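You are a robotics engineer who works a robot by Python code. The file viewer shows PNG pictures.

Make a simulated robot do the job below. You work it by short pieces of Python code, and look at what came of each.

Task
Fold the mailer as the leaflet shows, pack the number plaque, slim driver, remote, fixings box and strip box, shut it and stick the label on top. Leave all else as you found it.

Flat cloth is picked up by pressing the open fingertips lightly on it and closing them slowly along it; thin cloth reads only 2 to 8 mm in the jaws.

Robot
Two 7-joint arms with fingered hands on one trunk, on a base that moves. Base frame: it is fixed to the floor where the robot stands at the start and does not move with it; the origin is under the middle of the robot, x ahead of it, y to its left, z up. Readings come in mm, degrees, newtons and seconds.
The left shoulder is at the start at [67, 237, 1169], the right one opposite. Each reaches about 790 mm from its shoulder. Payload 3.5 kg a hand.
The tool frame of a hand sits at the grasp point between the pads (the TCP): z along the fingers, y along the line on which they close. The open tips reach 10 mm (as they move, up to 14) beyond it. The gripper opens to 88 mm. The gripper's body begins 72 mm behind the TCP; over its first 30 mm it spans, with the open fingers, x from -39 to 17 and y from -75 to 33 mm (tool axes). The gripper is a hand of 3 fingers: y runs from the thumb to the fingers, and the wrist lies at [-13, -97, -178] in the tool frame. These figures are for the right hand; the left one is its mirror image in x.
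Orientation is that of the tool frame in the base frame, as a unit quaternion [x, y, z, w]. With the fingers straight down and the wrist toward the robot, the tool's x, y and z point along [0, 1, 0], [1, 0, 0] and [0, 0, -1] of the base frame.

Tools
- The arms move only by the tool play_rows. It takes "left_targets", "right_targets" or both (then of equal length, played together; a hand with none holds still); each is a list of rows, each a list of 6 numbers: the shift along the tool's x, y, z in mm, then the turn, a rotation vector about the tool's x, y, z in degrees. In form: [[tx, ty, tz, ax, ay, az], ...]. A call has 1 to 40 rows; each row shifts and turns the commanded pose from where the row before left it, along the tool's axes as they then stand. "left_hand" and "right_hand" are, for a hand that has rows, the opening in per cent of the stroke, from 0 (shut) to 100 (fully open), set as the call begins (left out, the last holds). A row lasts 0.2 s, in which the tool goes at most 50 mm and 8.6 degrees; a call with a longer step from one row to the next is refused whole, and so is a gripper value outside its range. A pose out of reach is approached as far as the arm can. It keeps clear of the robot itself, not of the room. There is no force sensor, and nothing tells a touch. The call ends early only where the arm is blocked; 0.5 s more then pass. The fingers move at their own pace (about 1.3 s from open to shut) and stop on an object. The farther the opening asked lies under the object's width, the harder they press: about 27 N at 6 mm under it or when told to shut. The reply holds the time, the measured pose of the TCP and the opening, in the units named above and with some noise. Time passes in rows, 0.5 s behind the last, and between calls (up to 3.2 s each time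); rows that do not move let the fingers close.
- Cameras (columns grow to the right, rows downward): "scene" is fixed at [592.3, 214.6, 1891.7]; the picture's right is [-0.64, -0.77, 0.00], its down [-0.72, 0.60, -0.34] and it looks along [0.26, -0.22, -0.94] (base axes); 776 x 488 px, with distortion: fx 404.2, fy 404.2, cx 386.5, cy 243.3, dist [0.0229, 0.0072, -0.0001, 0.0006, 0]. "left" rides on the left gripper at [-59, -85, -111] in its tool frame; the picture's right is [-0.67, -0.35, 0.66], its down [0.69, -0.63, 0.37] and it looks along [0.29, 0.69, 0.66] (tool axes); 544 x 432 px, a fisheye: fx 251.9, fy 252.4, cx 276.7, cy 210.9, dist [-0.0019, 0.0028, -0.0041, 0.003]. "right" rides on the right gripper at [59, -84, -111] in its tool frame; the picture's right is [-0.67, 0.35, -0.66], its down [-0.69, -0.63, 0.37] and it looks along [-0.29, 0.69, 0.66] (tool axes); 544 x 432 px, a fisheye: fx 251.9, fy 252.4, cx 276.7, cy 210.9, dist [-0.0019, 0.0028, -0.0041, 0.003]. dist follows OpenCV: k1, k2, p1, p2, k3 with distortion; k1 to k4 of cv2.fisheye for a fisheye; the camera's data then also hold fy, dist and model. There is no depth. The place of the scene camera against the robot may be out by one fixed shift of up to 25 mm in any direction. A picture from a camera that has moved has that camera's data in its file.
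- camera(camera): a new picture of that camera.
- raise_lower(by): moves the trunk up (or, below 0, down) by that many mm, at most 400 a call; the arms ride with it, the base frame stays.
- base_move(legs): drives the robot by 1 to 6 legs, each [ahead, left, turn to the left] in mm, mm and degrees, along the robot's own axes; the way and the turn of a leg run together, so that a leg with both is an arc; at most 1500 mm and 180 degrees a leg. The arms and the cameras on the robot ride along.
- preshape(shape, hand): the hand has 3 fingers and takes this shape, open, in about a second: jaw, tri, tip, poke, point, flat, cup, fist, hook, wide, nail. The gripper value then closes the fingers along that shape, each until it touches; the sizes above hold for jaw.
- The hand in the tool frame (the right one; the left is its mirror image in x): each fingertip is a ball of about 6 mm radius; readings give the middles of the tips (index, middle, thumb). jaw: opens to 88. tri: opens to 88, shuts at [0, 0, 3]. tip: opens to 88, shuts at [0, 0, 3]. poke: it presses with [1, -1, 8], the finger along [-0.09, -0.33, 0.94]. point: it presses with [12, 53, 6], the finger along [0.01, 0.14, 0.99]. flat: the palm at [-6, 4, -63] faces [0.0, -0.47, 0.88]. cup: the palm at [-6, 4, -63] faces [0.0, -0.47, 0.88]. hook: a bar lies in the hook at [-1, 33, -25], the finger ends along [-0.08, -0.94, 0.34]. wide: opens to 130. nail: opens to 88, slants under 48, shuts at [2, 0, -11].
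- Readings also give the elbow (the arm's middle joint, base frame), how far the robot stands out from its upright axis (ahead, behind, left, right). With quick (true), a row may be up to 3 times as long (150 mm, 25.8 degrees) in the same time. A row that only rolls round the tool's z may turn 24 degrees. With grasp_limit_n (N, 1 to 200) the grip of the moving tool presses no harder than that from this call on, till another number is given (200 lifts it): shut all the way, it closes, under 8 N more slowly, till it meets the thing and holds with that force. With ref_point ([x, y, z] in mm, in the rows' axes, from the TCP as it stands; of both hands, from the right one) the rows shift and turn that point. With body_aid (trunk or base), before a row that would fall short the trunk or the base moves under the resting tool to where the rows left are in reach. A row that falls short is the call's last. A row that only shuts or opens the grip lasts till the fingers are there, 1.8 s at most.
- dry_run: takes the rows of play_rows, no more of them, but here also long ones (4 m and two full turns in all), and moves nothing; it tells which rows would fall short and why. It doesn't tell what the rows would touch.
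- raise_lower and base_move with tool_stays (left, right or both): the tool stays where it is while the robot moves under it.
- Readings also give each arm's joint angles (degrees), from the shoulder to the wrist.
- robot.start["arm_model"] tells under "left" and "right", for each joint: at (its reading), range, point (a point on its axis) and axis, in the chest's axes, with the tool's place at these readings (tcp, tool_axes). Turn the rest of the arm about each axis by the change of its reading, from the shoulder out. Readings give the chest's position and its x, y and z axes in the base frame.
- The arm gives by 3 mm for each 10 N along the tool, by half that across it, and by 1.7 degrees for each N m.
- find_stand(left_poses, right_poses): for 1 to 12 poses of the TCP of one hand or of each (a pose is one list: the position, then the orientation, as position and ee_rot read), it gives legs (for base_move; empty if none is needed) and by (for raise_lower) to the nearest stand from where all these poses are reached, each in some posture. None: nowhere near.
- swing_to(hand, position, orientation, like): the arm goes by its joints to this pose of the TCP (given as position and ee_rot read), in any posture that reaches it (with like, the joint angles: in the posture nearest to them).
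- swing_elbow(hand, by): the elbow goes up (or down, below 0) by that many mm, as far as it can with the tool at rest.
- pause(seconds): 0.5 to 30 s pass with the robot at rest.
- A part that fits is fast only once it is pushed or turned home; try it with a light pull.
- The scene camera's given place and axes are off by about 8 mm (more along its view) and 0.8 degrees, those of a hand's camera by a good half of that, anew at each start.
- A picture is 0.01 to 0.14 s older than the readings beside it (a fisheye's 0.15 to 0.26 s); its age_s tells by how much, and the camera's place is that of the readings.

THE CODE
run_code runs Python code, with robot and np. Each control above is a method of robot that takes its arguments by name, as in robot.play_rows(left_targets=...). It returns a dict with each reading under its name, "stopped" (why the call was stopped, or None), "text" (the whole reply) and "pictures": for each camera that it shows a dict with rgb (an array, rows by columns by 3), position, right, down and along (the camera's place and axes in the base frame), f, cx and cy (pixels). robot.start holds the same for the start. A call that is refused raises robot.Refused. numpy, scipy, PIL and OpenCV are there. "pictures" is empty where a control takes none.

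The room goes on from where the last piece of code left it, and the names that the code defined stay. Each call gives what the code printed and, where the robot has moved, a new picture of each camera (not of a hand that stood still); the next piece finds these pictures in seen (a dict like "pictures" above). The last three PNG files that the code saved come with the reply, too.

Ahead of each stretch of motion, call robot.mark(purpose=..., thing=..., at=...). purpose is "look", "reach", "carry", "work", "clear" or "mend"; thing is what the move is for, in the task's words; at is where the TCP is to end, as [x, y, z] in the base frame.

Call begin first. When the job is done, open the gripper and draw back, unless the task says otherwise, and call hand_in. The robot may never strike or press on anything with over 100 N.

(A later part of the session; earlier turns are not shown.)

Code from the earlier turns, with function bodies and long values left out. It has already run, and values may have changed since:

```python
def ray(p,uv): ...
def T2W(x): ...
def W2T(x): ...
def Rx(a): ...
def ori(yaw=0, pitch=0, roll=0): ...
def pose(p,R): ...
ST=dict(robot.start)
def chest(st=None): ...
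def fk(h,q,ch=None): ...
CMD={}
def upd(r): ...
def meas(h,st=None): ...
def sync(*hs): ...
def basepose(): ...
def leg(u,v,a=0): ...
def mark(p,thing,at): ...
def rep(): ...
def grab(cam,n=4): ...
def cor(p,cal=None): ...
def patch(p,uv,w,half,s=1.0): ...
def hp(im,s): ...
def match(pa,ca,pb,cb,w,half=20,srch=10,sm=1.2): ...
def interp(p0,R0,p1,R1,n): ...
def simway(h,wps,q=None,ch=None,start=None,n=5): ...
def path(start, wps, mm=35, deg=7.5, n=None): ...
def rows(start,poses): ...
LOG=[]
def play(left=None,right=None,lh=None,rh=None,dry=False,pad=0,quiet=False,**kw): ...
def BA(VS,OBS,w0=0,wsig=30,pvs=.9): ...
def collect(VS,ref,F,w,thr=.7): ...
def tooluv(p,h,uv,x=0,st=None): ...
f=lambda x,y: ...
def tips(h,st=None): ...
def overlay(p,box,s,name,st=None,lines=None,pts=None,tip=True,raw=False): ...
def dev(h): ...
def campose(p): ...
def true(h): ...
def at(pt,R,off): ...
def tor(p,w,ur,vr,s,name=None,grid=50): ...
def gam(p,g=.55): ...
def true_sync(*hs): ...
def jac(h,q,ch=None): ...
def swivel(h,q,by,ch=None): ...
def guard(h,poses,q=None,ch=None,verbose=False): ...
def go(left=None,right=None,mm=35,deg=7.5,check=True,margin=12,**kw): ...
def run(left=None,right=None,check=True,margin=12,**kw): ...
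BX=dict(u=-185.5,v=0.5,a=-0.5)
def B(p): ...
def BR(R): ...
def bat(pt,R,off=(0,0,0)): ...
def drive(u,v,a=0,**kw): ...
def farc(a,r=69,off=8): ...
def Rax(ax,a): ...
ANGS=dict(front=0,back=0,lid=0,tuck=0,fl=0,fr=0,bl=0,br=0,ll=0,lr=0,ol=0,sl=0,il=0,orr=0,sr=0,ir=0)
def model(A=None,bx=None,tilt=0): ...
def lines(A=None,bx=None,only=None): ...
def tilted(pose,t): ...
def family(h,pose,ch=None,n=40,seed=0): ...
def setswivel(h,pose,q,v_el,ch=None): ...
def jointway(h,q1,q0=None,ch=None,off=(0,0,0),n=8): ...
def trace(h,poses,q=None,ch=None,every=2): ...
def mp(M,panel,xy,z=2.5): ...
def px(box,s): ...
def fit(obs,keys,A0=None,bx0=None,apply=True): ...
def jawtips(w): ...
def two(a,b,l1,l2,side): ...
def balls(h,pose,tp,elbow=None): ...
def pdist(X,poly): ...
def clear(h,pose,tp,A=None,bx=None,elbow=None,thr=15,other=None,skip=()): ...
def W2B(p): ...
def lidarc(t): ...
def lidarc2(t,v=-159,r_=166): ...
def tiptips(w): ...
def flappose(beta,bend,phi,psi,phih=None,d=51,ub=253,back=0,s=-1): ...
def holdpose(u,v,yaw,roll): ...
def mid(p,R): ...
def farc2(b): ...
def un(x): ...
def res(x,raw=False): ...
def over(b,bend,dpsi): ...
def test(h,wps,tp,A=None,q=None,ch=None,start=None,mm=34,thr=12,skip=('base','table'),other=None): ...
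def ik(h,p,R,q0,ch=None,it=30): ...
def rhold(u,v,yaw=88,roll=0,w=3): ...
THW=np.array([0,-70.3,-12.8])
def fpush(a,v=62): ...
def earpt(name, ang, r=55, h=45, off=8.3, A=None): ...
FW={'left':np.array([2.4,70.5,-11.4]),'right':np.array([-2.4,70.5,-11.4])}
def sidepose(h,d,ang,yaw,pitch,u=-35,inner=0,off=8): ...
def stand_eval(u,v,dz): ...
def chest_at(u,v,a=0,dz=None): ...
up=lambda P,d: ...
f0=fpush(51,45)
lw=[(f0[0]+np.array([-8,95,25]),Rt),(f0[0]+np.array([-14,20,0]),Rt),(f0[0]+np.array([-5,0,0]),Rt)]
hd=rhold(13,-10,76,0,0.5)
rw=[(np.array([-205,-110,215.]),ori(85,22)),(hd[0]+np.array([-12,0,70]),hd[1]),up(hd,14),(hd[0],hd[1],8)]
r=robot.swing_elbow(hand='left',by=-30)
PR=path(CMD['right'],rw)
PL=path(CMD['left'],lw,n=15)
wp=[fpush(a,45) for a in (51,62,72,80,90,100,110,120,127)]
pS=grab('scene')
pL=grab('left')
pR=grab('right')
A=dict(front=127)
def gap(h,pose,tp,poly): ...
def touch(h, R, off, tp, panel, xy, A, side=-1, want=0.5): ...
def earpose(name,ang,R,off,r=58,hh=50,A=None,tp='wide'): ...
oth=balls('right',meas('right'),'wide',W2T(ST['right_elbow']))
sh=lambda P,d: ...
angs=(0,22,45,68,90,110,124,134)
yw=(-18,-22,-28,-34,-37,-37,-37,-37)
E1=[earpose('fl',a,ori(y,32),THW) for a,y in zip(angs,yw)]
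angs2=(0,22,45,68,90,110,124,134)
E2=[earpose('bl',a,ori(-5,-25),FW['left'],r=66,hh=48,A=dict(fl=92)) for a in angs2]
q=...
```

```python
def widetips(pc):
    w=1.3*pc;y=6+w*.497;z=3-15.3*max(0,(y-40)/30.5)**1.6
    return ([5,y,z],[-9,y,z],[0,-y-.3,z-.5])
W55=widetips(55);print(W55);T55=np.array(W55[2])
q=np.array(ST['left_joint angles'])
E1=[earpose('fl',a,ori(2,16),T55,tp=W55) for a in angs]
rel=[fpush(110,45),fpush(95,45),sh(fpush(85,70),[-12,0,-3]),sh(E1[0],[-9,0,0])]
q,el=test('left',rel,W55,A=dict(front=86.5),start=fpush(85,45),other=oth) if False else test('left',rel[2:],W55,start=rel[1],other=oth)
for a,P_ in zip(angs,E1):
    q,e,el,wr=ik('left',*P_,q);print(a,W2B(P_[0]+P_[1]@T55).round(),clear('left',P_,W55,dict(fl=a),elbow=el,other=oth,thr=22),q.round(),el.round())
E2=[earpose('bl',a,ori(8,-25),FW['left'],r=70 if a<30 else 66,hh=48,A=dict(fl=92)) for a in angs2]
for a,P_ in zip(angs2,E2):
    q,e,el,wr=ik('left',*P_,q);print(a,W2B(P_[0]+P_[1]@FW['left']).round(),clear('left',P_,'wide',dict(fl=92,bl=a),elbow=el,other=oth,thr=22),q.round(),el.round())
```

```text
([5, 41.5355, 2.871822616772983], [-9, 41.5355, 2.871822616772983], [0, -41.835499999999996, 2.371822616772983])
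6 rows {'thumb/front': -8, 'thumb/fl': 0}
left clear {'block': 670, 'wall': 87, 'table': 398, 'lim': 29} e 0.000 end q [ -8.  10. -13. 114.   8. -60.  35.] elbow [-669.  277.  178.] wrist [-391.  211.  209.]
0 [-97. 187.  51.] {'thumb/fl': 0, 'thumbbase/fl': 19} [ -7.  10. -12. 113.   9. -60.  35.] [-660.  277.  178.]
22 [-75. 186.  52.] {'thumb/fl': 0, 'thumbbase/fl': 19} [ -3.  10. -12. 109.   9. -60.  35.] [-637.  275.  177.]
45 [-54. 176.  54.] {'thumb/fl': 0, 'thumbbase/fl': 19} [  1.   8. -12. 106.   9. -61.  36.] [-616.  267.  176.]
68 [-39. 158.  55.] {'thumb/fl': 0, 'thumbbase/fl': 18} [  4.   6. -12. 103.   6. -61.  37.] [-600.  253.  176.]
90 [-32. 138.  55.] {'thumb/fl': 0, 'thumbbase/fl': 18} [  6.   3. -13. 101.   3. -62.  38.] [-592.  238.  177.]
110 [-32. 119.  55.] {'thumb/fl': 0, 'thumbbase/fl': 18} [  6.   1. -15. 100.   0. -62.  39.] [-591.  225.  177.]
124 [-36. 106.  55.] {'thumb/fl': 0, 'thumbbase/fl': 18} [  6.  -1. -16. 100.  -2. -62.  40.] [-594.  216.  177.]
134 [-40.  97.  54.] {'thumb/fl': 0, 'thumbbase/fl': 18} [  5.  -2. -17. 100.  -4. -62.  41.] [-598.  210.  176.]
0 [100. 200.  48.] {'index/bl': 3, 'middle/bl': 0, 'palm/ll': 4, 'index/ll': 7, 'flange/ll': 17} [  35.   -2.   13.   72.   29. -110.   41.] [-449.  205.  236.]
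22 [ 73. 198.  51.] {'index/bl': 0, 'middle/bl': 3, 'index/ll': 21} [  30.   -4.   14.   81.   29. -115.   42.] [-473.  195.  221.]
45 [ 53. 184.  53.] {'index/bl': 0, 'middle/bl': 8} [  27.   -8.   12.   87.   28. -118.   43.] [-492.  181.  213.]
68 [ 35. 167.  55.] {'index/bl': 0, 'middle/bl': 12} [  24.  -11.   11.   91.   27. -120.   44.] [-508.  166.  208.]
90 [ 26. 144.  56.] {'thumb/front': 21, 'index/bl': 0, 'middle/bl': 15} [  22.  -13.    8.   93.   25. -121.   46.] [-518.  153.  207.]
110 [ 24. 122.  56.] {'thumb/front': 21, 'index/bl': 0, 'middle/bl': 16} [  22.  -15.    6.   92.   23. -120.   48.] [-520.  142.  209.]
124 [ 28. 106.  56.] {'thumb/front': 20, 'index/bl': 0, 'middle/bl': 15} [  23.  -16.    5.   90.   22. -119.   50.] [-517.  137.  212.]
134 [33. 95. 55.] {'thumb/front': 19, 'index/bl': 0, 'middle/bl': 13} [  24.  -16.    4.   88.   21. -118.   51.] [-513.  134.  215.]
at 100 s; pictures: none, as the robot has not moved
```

```python
rel=[fpush(110,45)+(14,),fpush(95,47)+(16,),(sh(fpush(85,62),[-30,0,0])[0],ori(-12,27))]
pre=[(sh(E1[0],[-16,-50,0])[0],ori(-2,19)),sh(E1[0],[-9,0,0])]
print(clear('left',rel[-1][:2],W55,other=oth),clear('left',rel[-1][:2],'wide',other=oth))
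test('left',pre,W55,start=rel[-1][:2],other=oth)
mark('reach','front left ear',E1[0][0])
go(left=rel,quiet=True)
go(left=pre,lh=55)
pS=grab('scene');pL=grab('left');pR=grab('right')
overlay(pL,(0,0,544,432),2,'l.png',lines=lines(only=['front','fl','fr','base','back']))
overlay(pR,(0,0,544,432),2,'r.png',lines=lines(only=['front','fl','fr','base','back']))
overlay(pS,(250,220,500,488),4,'s.png',lines=lines());
```

```text
{'thumb/front': 5} {}
5 rows {'thumb/front': 8, 'thumb/fl': 9}
left clear {'block': 634, 'wall': 95, 'table': 421, 'lim': 24} e 0.000 end q [ -9.   9. -12. 114.   9. -59.  33.] elbow [-671.  269.  177.] wrist [-391.  211.  209.]
left clear {'block': 624, 'wall': 121, 'table': 358, 'lim': 23} e 0.001 end q [ -9.   0. -27. 112.  -9. -46.  30.] elbow [-674.  217.  175.] wrist [-413.  100.  207.]
dry 4 rows ok
left clear {'block': 687, 'wall': 37, 'table': 401, 'lim': 29} e 0.000 end q [ -5.  21. -20. 115.   7. -62.  50.] elbow [-653.  327.  189.] wrist [-391.  211.  209.]
dry 5 rows ok
t 103.5 stopped None base [-655.8  -12.2   -0.6] chest z 1254.2
left [-250.5  200.4   66.9]  err [-1.9 -0.4  2.1] rot [-0.1 -0.1  0.1] w 73.5 wide elbow [-651.  329.  191.] q [ -6.  22. -20. 116.   7. -62.  51.]
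    tips [[-5.3, 41.1, 3.5], [9.0, 41.4, 3.1], [0.1, -46.1, 1.8]] -> [[-210.0, 195.9, 74.9], [-210.1, 210.2, 75.3], [-294.3, 199.7, 52.4]]
right [-168.3    1.5   -4.1]  err [2.2 1.2 7.7] rot [ 0.6 -0.7 -0.2] w 129.8 wide elbow [-403. -252.  271.] q [ 47.  10. -50.  49.  86. -53. -38.]
    tips [[5.2, 70.7, -11.8], [-8.8, 70.9, -11.4], [0.2, -70.6, -12.6]] -> [[-155.0, 70.8, 9.3], [-141.4, 67.3, 9.0], [-187.2, -66.9, 6.8]]
at 104 s; pictures: scene, left, l.png, r.png, s.png
```

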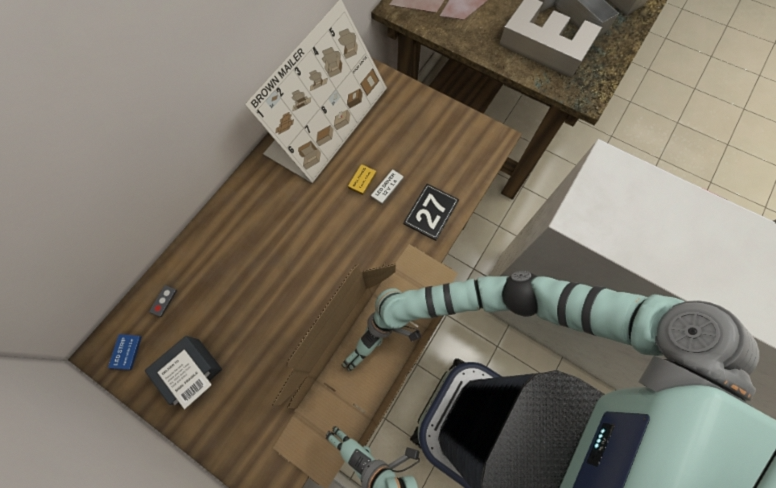

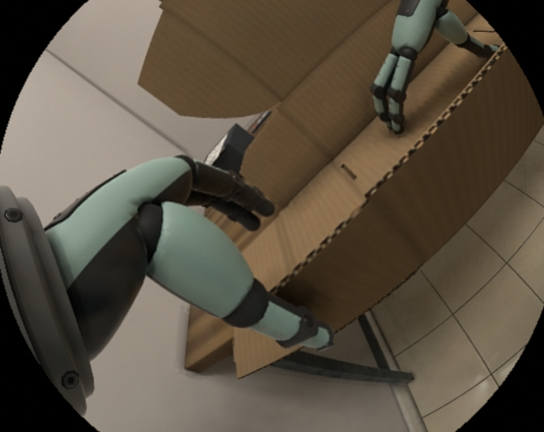

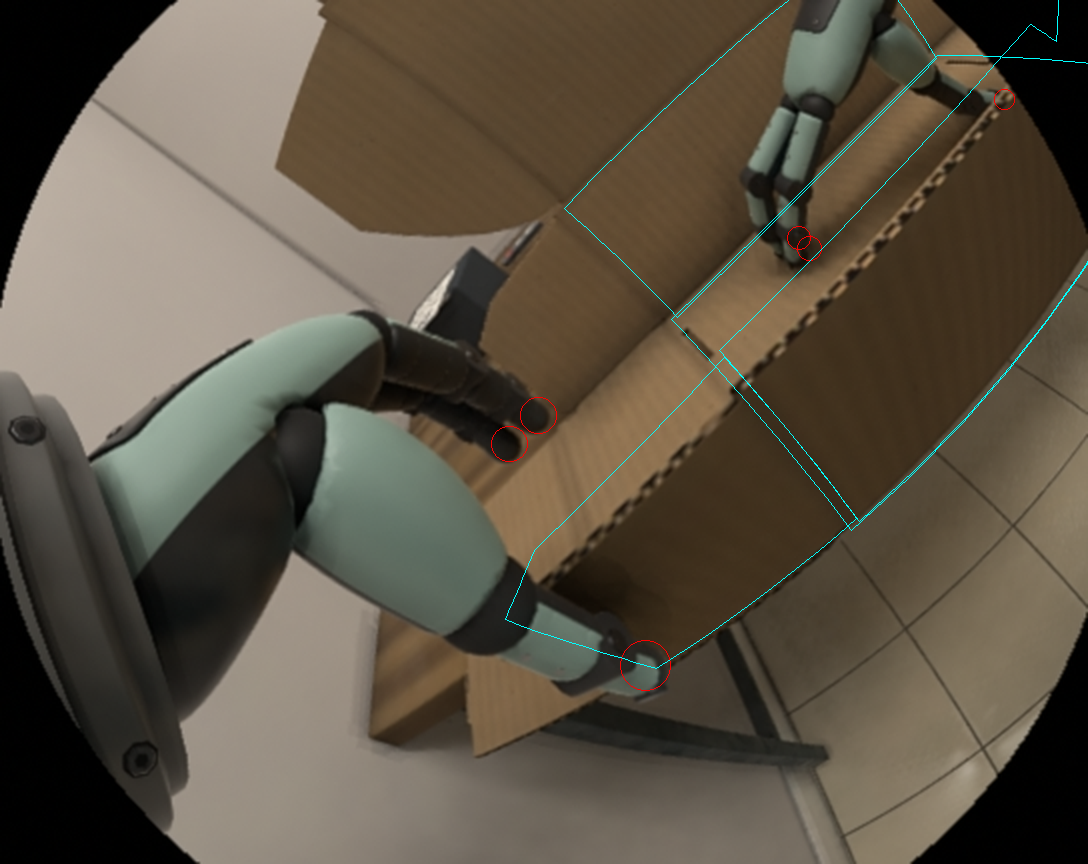

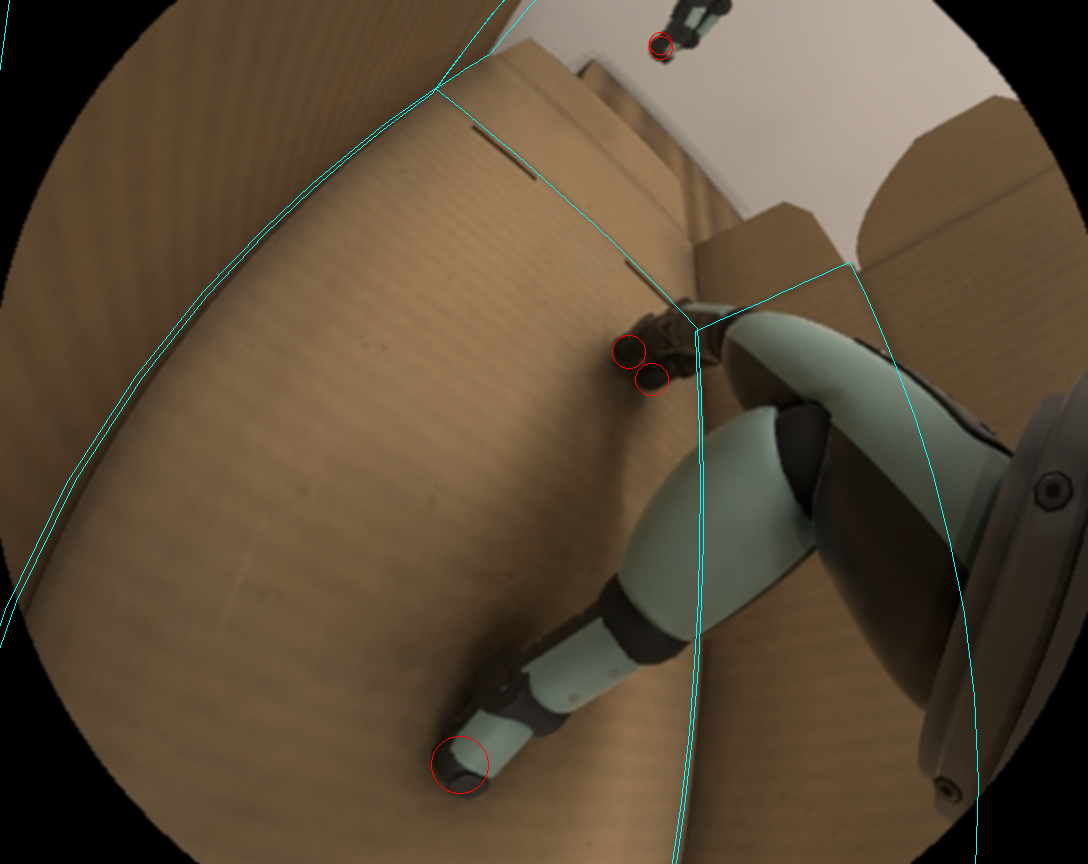

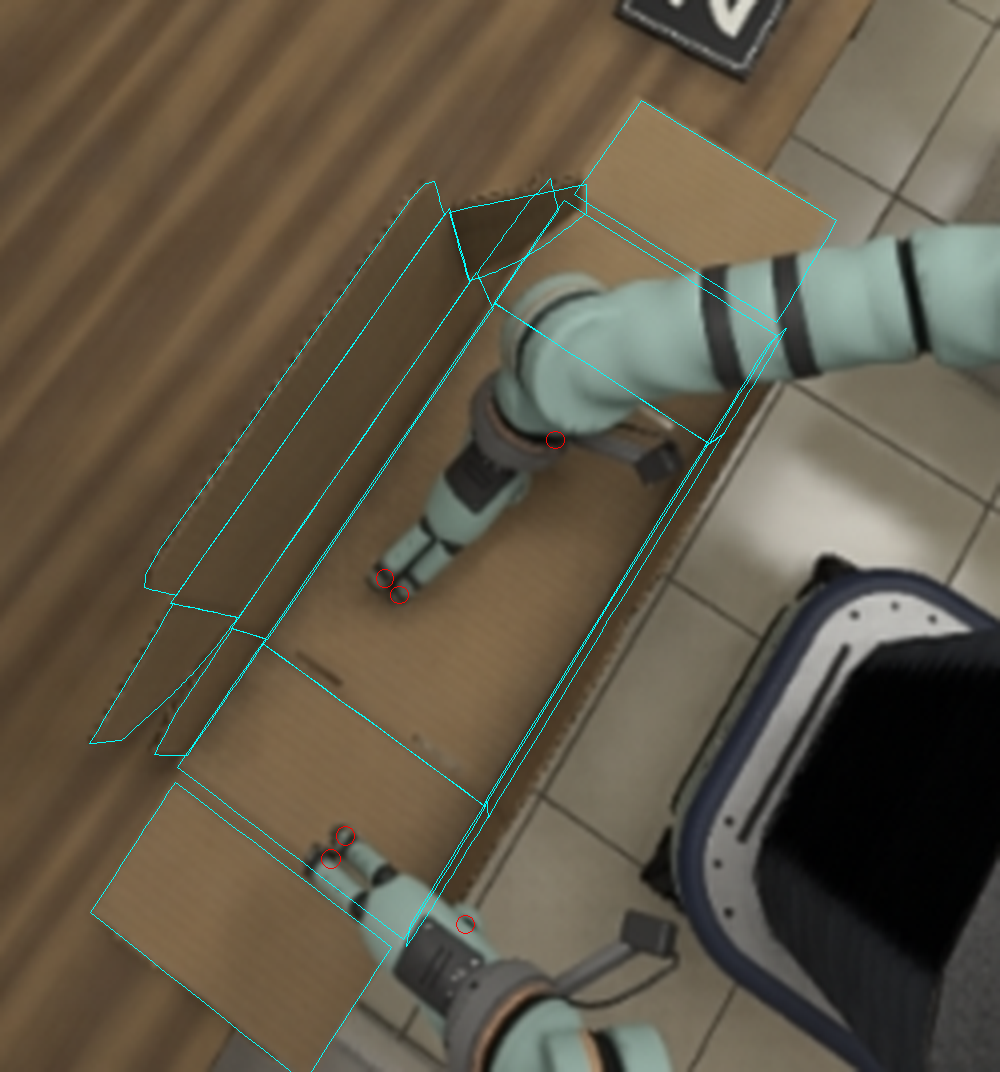

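```python
from scipy.optimize import least_squares
def edgefit(obs,keys,A0=None,bx0=None,apply=False):
    # obs: (pic,panel,(xy0,xy1),[pixels on that edge],z)
    A0={**ANGS,**(A0 or {})};bx0={'t':0,**BX,**(bx0 or {})}
    def un(x):
        A=dict(A0);b=dict(bx0)
        for k,v in zip(keys,x): (b if k in b else A)[k]=v
        return A,b
    def res(x):
        M=model(*un(x));o=[]
        for p,pan,(a,b),pix,z in obs:
            q=cor(p);a=T2W(mp(M,pan,a,z))-q['position'];b=T2W(mp(M,pan,b,z))-q['position'];n=np.cross(a,b).ravel();n/=np.linalg.norm(n)
            d=ray(q,np.array(pix,float));d/=np.linalg.norm(d,axis=1)[:,None];o+=list(d@n*q['f'])
        return np.r_[o,(x-x0)*.01]
    x0=np.array([{**A0,**bx0}[k] for k in keys],float);s=least_squares(res,x0,loss='soft_l1')
    print({k:round(float(v),1) for k,v in zip(keys,s.x)},'res',np.round(s.fun[:-len(keys)],1))
    A,b=un(s.x)
    if apply: ANGS.update(A);BX.update(b)
    return A,b
P2=lambda pts,box=(0,0),s=2:[((x/s+box[0]-.5),(y/s+box[1]-.5)) for x,y in pts]
edgefit([(pL,'front',((-174,-100),(-174,100)),P2([(880,245),(800,328),(950,170)]),1.25)],['front'])
edgefit([(pS,'front',((-174,-100),(-174,100)),P2([(668,565),(600,680),(520,810)],(250,220),4),1.25)],['front'])
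r=robot.camera(camera='left');print(r.get('left_fingertips'),r['text'][:600])
```

```text
{'front': 80.6} res [ 0.3 -0.  -0.3]
{'front': 78.7} res [ 0.2 -0.2 -0. ]
None taken
at 104 s; pictures: none, as the robot has not moved
```

```python
ANGS['front']=80
print([ (i,l.get('clock'),list(l['pictures'])) for i,l in list(enumerate(LOG))[-4:]])
pk=LOG[-3]['pictures']
overlay(pk['left'],(230,0,544,300),3.5,'l.png',lines=lines(dict(front=122),only=['front','fr']),tip=False)
overlay(pk['scene'],(320,290,450,460),6,'s.png',lines=lines(dict(front=122),only=['front','fl']),tip=False);
```

```text
[(38, 97.7, []), (39, 100.1, []), (40, 102.0, []), (41, 103.5, [])]
Traceback (most recent call last):
  File "code77", line 5, in <module>
    overlay(pk['left'],(230,0,544,300),3.5,'l.png',lines=lines(dict(front=122),only=['front','fr']),tip=False)
            ~~^^^^^^^^
KeyError: 'left'
at 104 s; pictures: none, as the robot has not moved
```

```python
angs=(0,22,45,68,90,110,126,143)
E1=[earpose('fl',a,ori(2,16),T55,tp=W55,r=56,hh=46) for a in angs]
q=np.array(ST['left_joint angles'])
for a,P_ in zip(angs,E1):
    q,e,el,wr=ik('left',*P_,q);print(a,W2B(P_[0]+P_[1]@T55).round(),clear('left',P_,W55,dict(fl=a),elbow=el,other=oth,thr=22))
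mark('work','front left ear',E1[-1][0])
go(left=E1[1:],mm=17)
pS=grab('scene');pL=grab('left');pR=grab('right')
A=dict(fl=140)
overlay(pL,(0,0,544,432),2,'l.png',lines=lines(A,only=['front','fl','base']))
overlay(pR,(100,0,400,200),3.5,'r.png',lines=lines(A,only=['front','fl','base']))
overlay(pS,(270,320,420,488),6,'s.png',lines=lines(A,only=['front','fl','base']));
```

```text
0 [-104.  185.   45.] {'thumb/fl': 0, 'thumbbase/fl': 14}
22 [-82. 185.  49.] {'thumb/fl': 0, 'thumbbase/fl': 14}
45 [-62. 176.  53.] {'thumb/fl': 0, 'thumbbase/fl': 14}
68 [-47. 159.  55.] {'thumb/fl': 0, 'thumbbase/fl': 15}
90 [-39. 138.  57.] {'thumb/fl': 0, 'thumbbase/fl': 15}
110 [-40. 119.  56.] {'thumb/fl': 0, 'thumbbase/fl': 15}
126 [-45. 104.  56.] {'thumb/fl': 0, 'thumbbase/fl': 16}
143 [-54.  90.  54.] {'thumb/fl': 0, 'thumbbase/fl': 16}
left clear {'block': 659, 'wall': 38, 'table': 339, 'lim': 30} e 0.000 end q [  7.   7. -26. 102.  -2. -68.  55.] elbow [-590.  252.  177.] wrist [-341.  113.  212.]
dry 9 rows ok
t 105.8 stopped None base [-655.8  -12.2   -0.6] chest z 1254.0
left [-199.   103.    68.6]  err [-0.   0.3  0.9] rot [-0.1 -0.1  0.1] w 73.9 wide elbow [-575.  274.  182.] q [  8.  12. -30. 104.  -0. -71.  62.]
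    tips [[-4.2, 42.0, 3.3], [9.7, 42.5, 2.7], [0.0, -41.7, 2.5]] -> [[-157.6, 99.6, 77.0], [-157.6, 113.5, 77.7], [-238.4, 102.2, 54.6]]
right [-168.     2.3   -2.6]  err [2.6 2.  9.2] rot [ 0.7 -0.7 -0.1] w 129.3 wide elbow [-404. -253.  272.] q [ 47.  10. -50.  49.  86. -53. -38.]
    tips [[5.2, 70.7, -11.8], [-8.8, 70.9, -11.4], [0.2, -70.6, -12.6]] -> [[-154.8, 71.6, 10.9], [-141.2, 68.2, 10.7], [-186.7, -66.1, 8.1]]
at 106 s; pictures: scene, left, l.png, r.png, s.png
```

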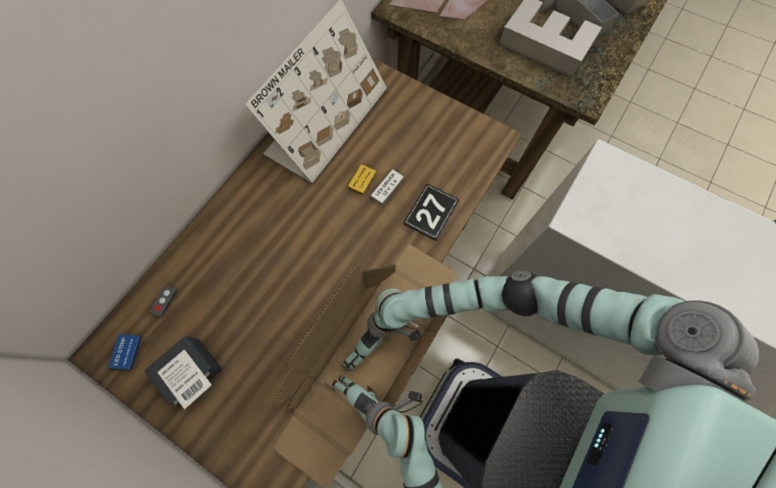

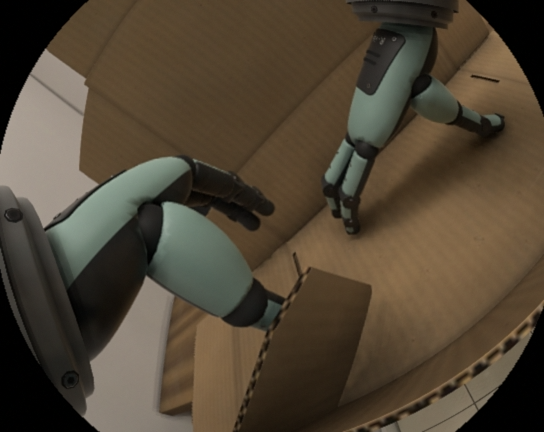

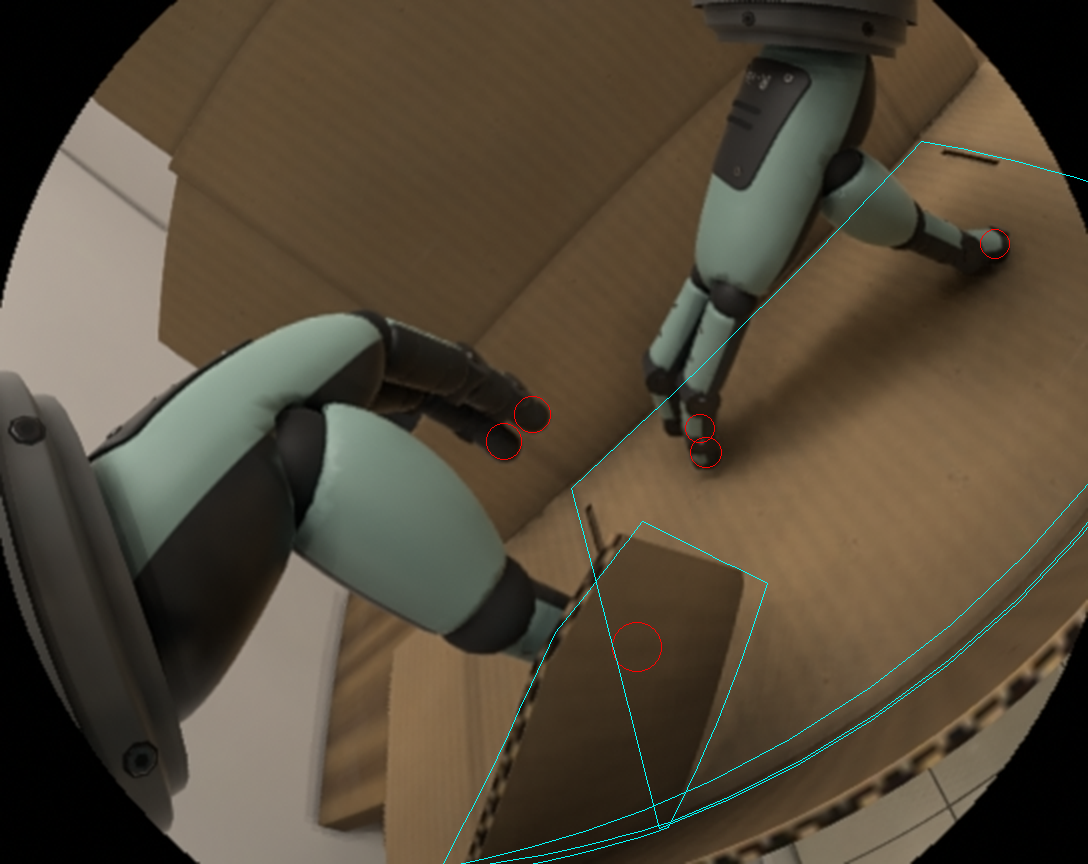

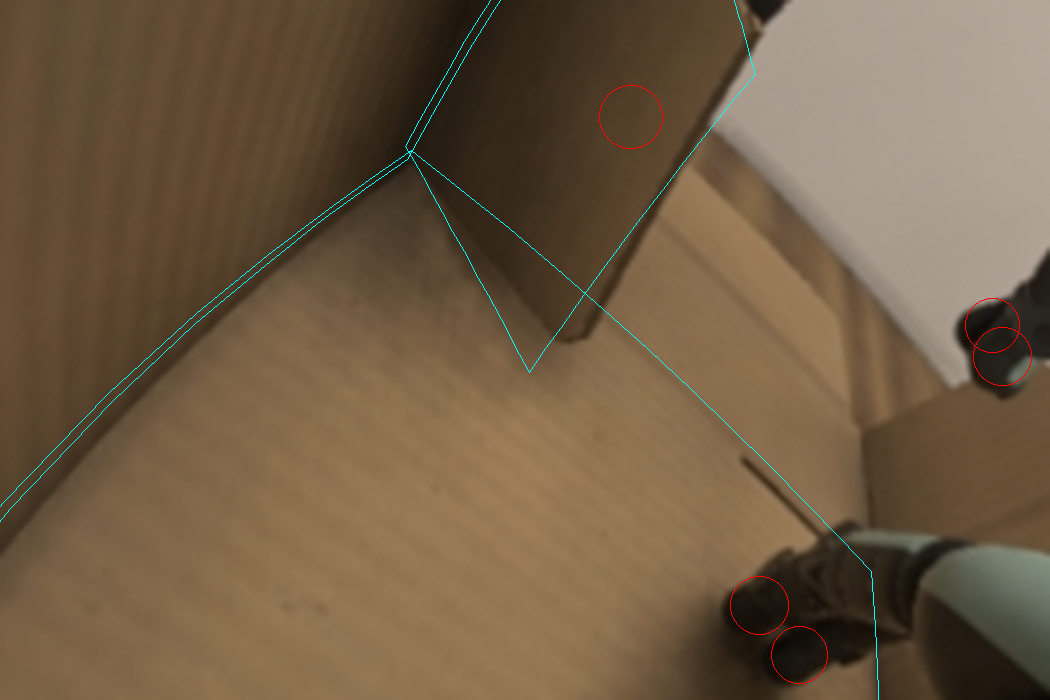

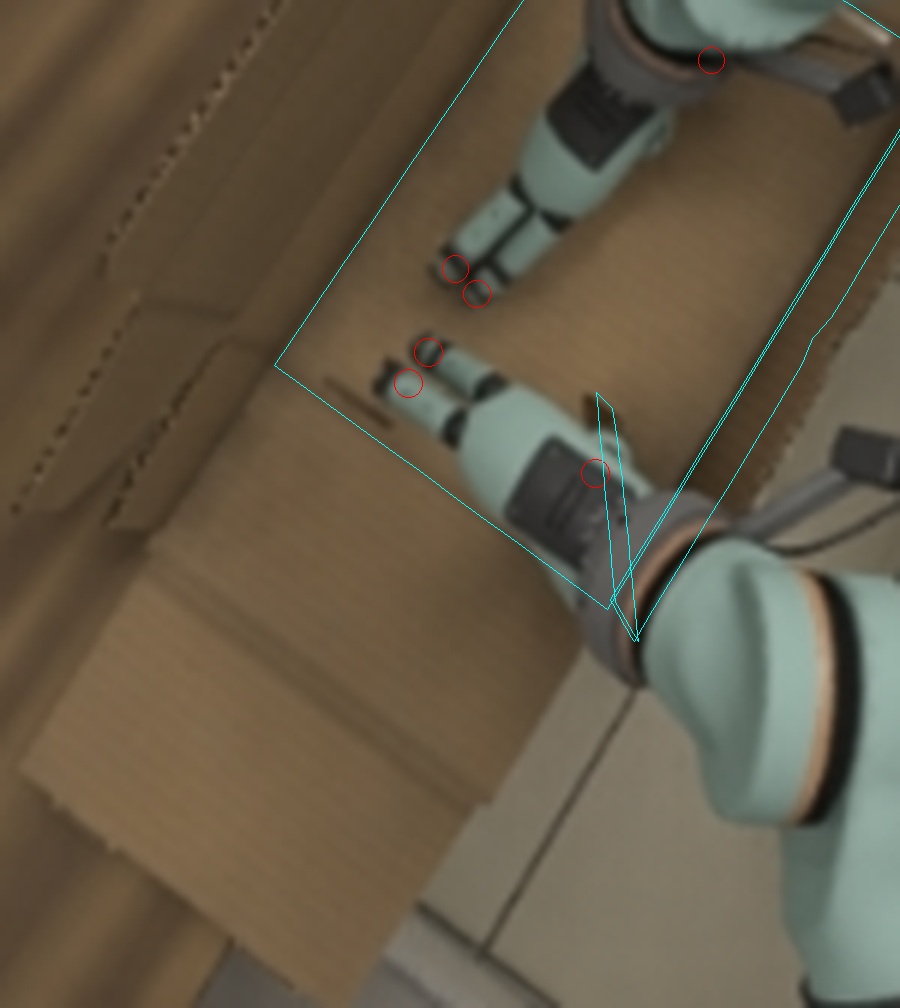

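```python
def pp(pt,box=(0,0),s=2): return np.array([pt[0]/s+box[0]-.5,pt[1]/s+box[1]-.5])
_=fit([(pL,'fl',(-156,212),pp((622,535))),(pL,'fl',(-89.5,212),pp((746,574))),(pR,'fl',(-89.5,212),pp((566,346),(100,0),3.5))],['fl','front'],dict(fl=140),apply=False)
```

```text
{'fl': 136.5, 'front': 74.3} res [-1.   1.   0.2  2.1 -0.6  1.8]
at 106 s; pictures: none, as the robot has not moved
```

```python
Rb=ori(5,-25);FL=FW['left']
angs2=(0,22,45,68,90,110,126,142)
E2=[earpose('bl',a,Rb,FL,r=70 if a<30 else 64,hh=46,A=dict(fl=93)) for a in angs2]
r1=[E1[5]+(22,),(sh(E1[4],[0,22,4])[0],ori(2,10))]
r2=[bat([55,232,72],ori(4,-8),FL),bat([110,242,54],Rb,FL),sh(E2[0],[8,0,0])]
A=dict(fl=93)
q,el=test('left',r2,'wide',A=A,start=r1[-1],other=oth,q=ik('left',*r1[-1],ST['left_joint angles'])[0])
for a,P_ in zip(angs2,E2):
    q,e,el,wr=ik('left',*P_,q);print(a,W2B(P_[0]+P_[1]@FL).round(),clear('left',P_,'wide',dict(fl=93,bl=a),elbow=el,other=oth,thr=22),q.round(),el.round())
```

```text
6 rows {'index/bl': 10, 'middle/bl': 8, 'palm/ll': 1, 'index/ll': 5, 'flange/ll': 10}
left clear {'block': 697, 'wall': 33, 'table': 266, 'lim': 39} e 0.000 end q [  36.   17.  -13.   69.   53. -106.   54.] elbow [-435.  284.  252.] wrist [-157.  213.  268.]
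0 [ 99. 200.  46.] {'index/bl': 2, 'middle/bl': 0, 'palm/ll': 6, 'index/ll': 9, 'flange/ll': 18} [  35.   17.  -12.   72.   53. -107.   55.] [-442.  286.  246.]
22 [ 74. 198.  49.] {'index/bl': 0, 'middle/bl': 4} [  30.   17.  -12.   80.   55. -112.   58.] [-464.  291.  231.]
45 [ 54. 183.  51.] {'index/bl': 0, 'middle/bl': 9} [  27.   15.  -13.   86.   55. -116.   62.] [-479.  285.  221.]
68 [ 37. 166.  53.] {'index/bl': 0, 'middle/bl': 12} [  25.   13.  -14.   91.   55. -120.   66.] [-491.  278.  212.]
90 [ 27. 145.  54.] {'thumb/front': 18, 'thumb/fl': 20, 'index/bl': 0, 'middle/bl': 15} [  24.   11.  -15.   93.   54. -122.   69.] [-496.  266.  208.]
110 [ 26. 123.  54.] {'thumb/front': 18, 'index/bl': 0, 'middle/bl': 16} [  24.    9.  -17.   92.   52. -122.   71.] [-494.  254.  207.]
126 [ 30. 105.  53.] {'thumb/front': 18, 'index/bl': 0, 'middle/bl': 14} [  26.    7.  -18.   90.   51. -122.   72.] [-488.  243.  210.]
142 [39. 89. 52.] {'thumb/front': 20, 'index/bl': 0, 'middle/bl': 10, 'index/other': 18} [  28.    6.  -19.   86.   50. -120.   72.] [-477.  233.  216.]
at 106 s; pictures: none, as the robot has not moved
```

```python
rl=(-12,-6,0,0,0,0,0,0)
E2=[earpose('bl',a,ori(5,-25,r_),FL,r=68 if a<30 else 64,hh=46,A=dict(fl=93)) for a,r_ in zip(angs2,rl)]
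r2=[bat([55,232,72],ori(4,-8,-6),FL),bat([110,240,54],ori(5,-25,-12),FL),sh(E2[0],[7,0,0])]
q,el=test('left',r2,'wide',A=A,start=r1[-1],other=oth,q=ik('left',*r1[-1],ST['left_joint angles'])[0])
mark('reach','back left ear',E2[0][0])
go(left=r1,quiet=True)
go(left=r2,lh=100,mm=28)
pS=grab('scene');pL=grab('left');pR=grab('right')
overlay(pL,(0,0,544,432),2,'l.png',lines=lines(A,only=['front','fl','base','bl']))
overlay(pR,(100,0,450,200),3,'r.png',lines=lines(A,only=['front','fl','base','bl']))
overlay(pS,(270,320,420,488),6,'s.png',lines=lines(A,only=['front','fl','base','bl']));
```

```text
7 rows {'index/bl': 10, 'middle/bl': 7, 'palm/ll': 10}
left clear {'block': 714, 'wall': 21, 'table': 270, 'lim': 40} e 0.000 end q [  34.   19.  -11.   70.   61. -100.   55.] elbow [-444.  301.  249.] wrist [-162.  245.  263.]
left clear {'block': 694, 'wall': 49, 'table': 329, 'lim': 37} e 0.000 end q [ 11.  20. -23. 103.  17. -75.  57.] elbow [-561.  315.  195.] wrist [-310.  181.  233.]
dry 3 rows ok
left clear {'block': 717, 'wall': 18, 'table': 270, 'lim': 40} e 0.000 end q [  34.   20.  -12.   70.   62. -100.   55.] elbow [-443.  304.  250.] wrist [-162.  245.  263.]
dry 7 rows ok
t 108.9 stopped None base [-655.8  -12.2   -0.6] chest z 1253.8
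left [-142.4  198.5   66.9]  err [1.  1.3 0.3] rot [-0.1  0.2 -0.1] w 129.4 wide elbow [-443.  308.  250.] q [  34.   21.  -12.   72.   63. -100.   56.]
    tips [[-5.0, 72.6, -13.0], [10.6, 70.0, -10.7], [-0.1, -70.5, -12.3]] -> [[-70.9, 201.2, 48.5], [-76.5, 215.6, 44.6], [-201.1, 197.0, 107.7]]
right [-167.6    2.4   -2.8]  err [2.9 2.1 9. ] rot [ 0.5 -0.8  0. ] w 129.3 wide elbow [-403. -250.  270.] q [ 47.  10. -50.  49.  86. -53. -38.]
    tips [[5.2, 70.7, -11.8], [-8.8, 70.9, -11.4], [0.2, -70.6, -12.6]] -> [[-154.6, 71.8, 10.4], [-141.0, 68.4, 10.2], [-186.2, -66.0, 8.2]]
at 109 s; pictures: scene, left, l.png, r.png, s.png
```

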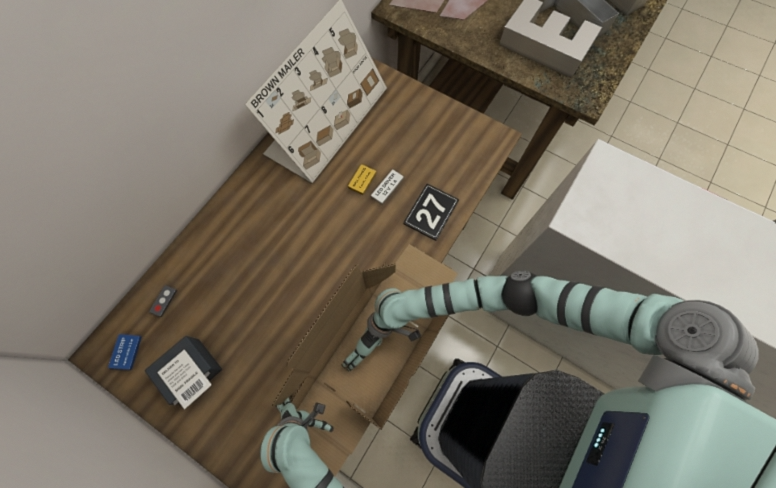

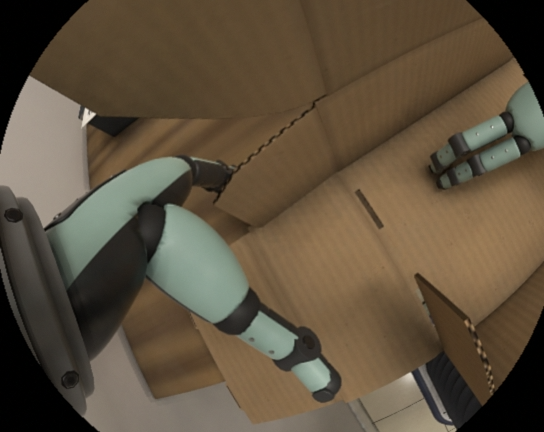

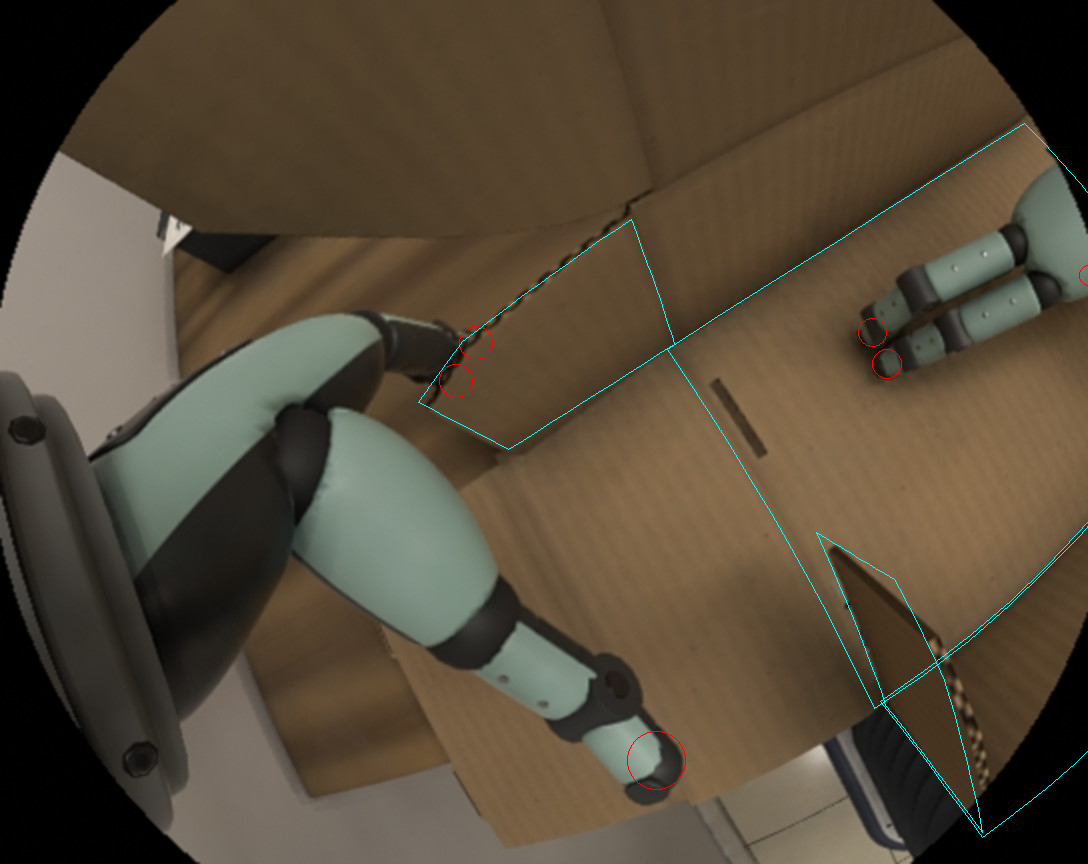

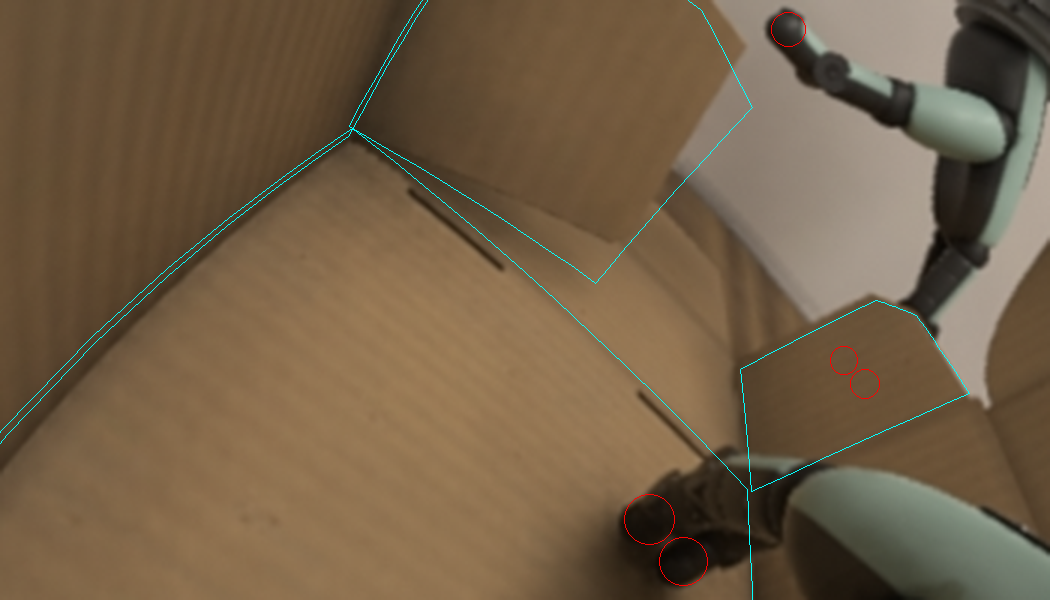

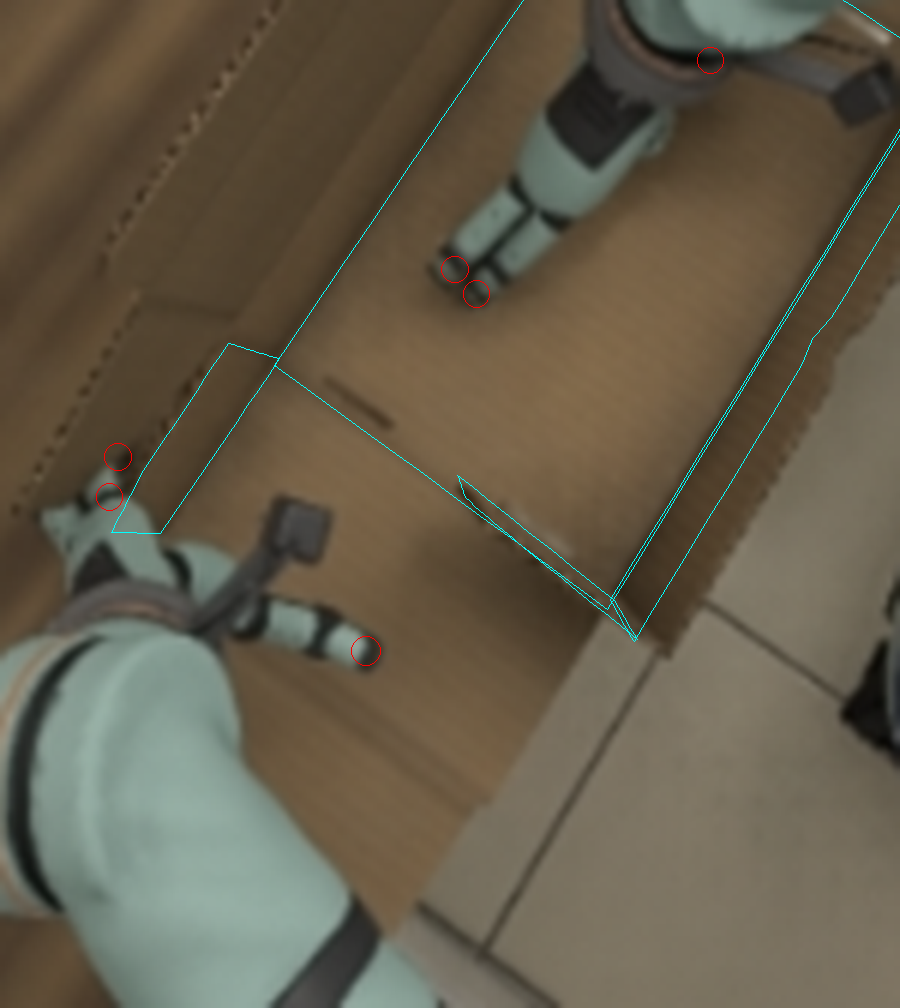

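```python
A1,_=fit([(pL,'fl',(-156,212),pp((937,638))),(pL,'fl',(-89.5,212),pp((834,548))),(pR,'fl',(-89.5,212),pp((612,242),(100,0),3)),(pR,'fl',(-156,212),pp((745,46),(100,0),3)),(pS,'front',(-174,129.5),pp((668,655),(270,320),6))],['fl','front'],dict(fl=93),apply=False)
_=fit([(pL,'bl',(156,212),pp((424,402))),(pL,'bl',(172,129.5),pp((632,212))),(pR,'bl',(156,212),pp((872,297),(100,0),3))],['bl','back'],apply=False)
overlay(pL,(340,230,544,432),5,'l.png',lines=lines(A1,only=['front','fl','base']));
```

```text
{'fl': 93.2, 'front': 70.6} res [ 0.1 -0.1 -1.7 -2.5  2.6  1.5 -0.1 -1.8 -0.6  1.3]
{'bl': 2.0, 'back': 82.8} res [-2.   1.2 -2.3  1.2  1.2  0.3]
at 109 s; pictures: l.png
```

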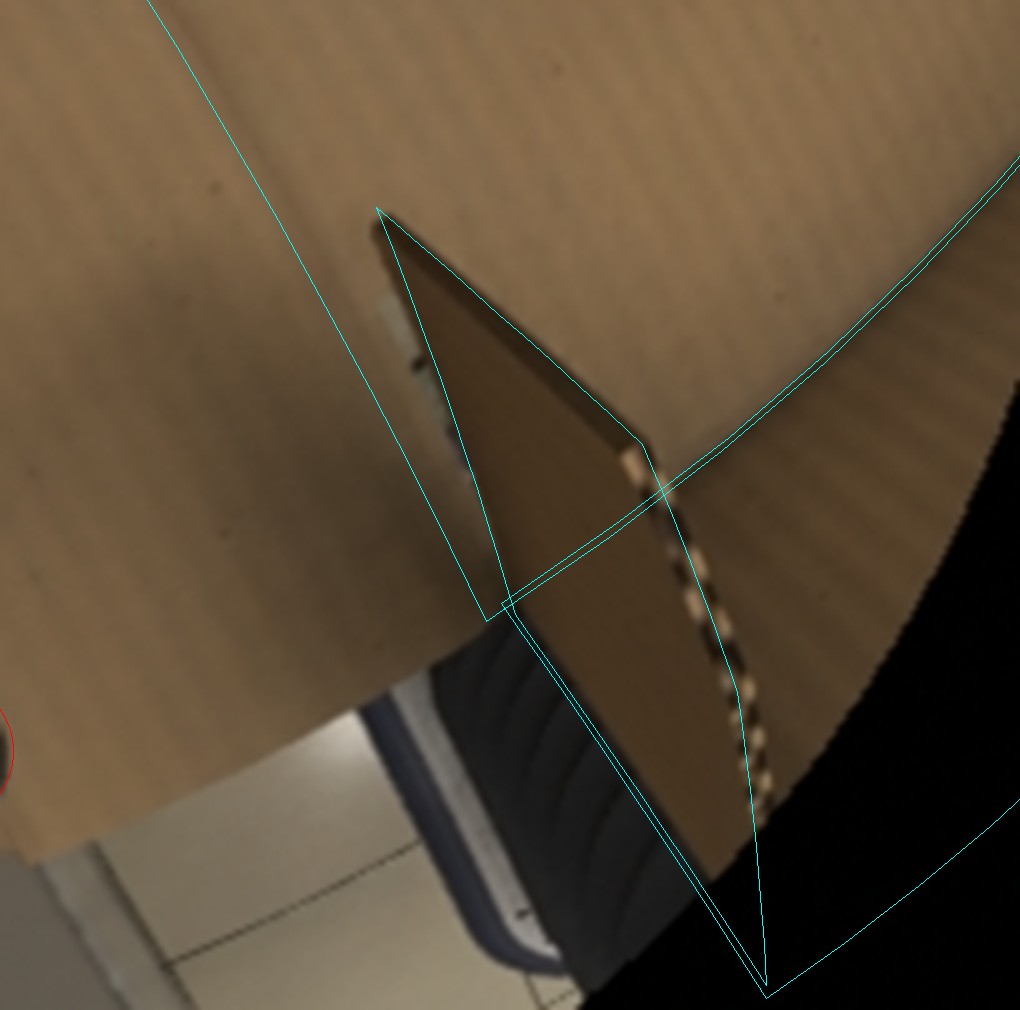

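```python
ANGS.update(fl=93.2,front=70.6,back=83.5)
E2=[earpose('bl',a,ori(5,-25,r_),FL,r=68 if a<30 else 64,hh=44) for a,r_ in zip((0,22,45,68,90,110,126,143),rl)]
for a,P_ in zip((0,22,45,68,90,110,126,143),E2): print(a,clear('left',P_,'wide',dict(bl=a),other=oth,thr=15))
mark('work','back left ear',E2[-1][0])
go(left=E2[1:],mm=18)
pS=grab('scene');pL=grab('left');pR=grab('right')
A=dict(bl=137,back=78)
overlay(pL,(0,0,544,432),2,'l.png',lines=lines(A,only=['front','fl','base','bl']))
overlay(pR,(100,0,450,200),3,'r.png',lines=lines(A,only=['front','fl','base','bl']))
overlay(pS,(250,220,500,488),4,'s.png',lines=lines(A));
```

```text
0 {'index/bl': 3, 'middle/bl': 0}
22 {'index/bl': 0, 'middle/bl': 3}
45 {'index/bl': 0, 'middle/bl': 9}
68 {'index/bl': 0, 'middle/bl': 12}
90 {'index/bl': 0}
110 {'index/bl': 0}
126 {'index/bl': 0, 'middle/bl': 14}
143 {'index/bl': 0, 'middle/bl': 10}
left clear {'block': 664, 'wall': 52, 'table': 267, 'lim': 33} e 0.000 end q [  30.   11.  -25.   86.   55. -118.   77.] elbow [-465.  254.  223.] wrist [-226.  103.  273.]
dry 10 rows ok
t 111.4 stopped None base [-655.9  -12.    -0.6] chest z 1253.0
left [-209.   103.5   72.1]  err [ 3.2 12.2  1.6] rot [ 0.3 -0.7  3.8] w 128.3 wide elbow [-464.  265.  222.] q [  30.   12.  -25.   88.   56. -119.   81.]
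    tips [[0.0, 69.1, -11.4], [9.1, 67.5, -9.3], [-0.1, -70.5, -12.3]] -> [[-142.0, 112.7, 54.1], [-145.5, 121.5, 52.9], [-267.7, 95.2, 112.2]]
right [-168.4    0.2    0.6]  err [ 2.1 -0.1 12.4] rot [ 1.8 -1.9  0. ] w 126.7 wide elbow [-410. -261.  268.] q [ 45.  11. -49.  51.  86. -52. -39.]
    tips [[5.2, 70.7, -11.8], [-14.3, 60.3, -7.9], [-1.2, -70.3, -11.5]] -> [[-155.7, 69.3, 15.7], [-139.4, 54.4, 11.8], [-185.7, -68.4, 8.6]]
at 111 s; pictures: scene, right, left, l.png, r.png, s.png
```

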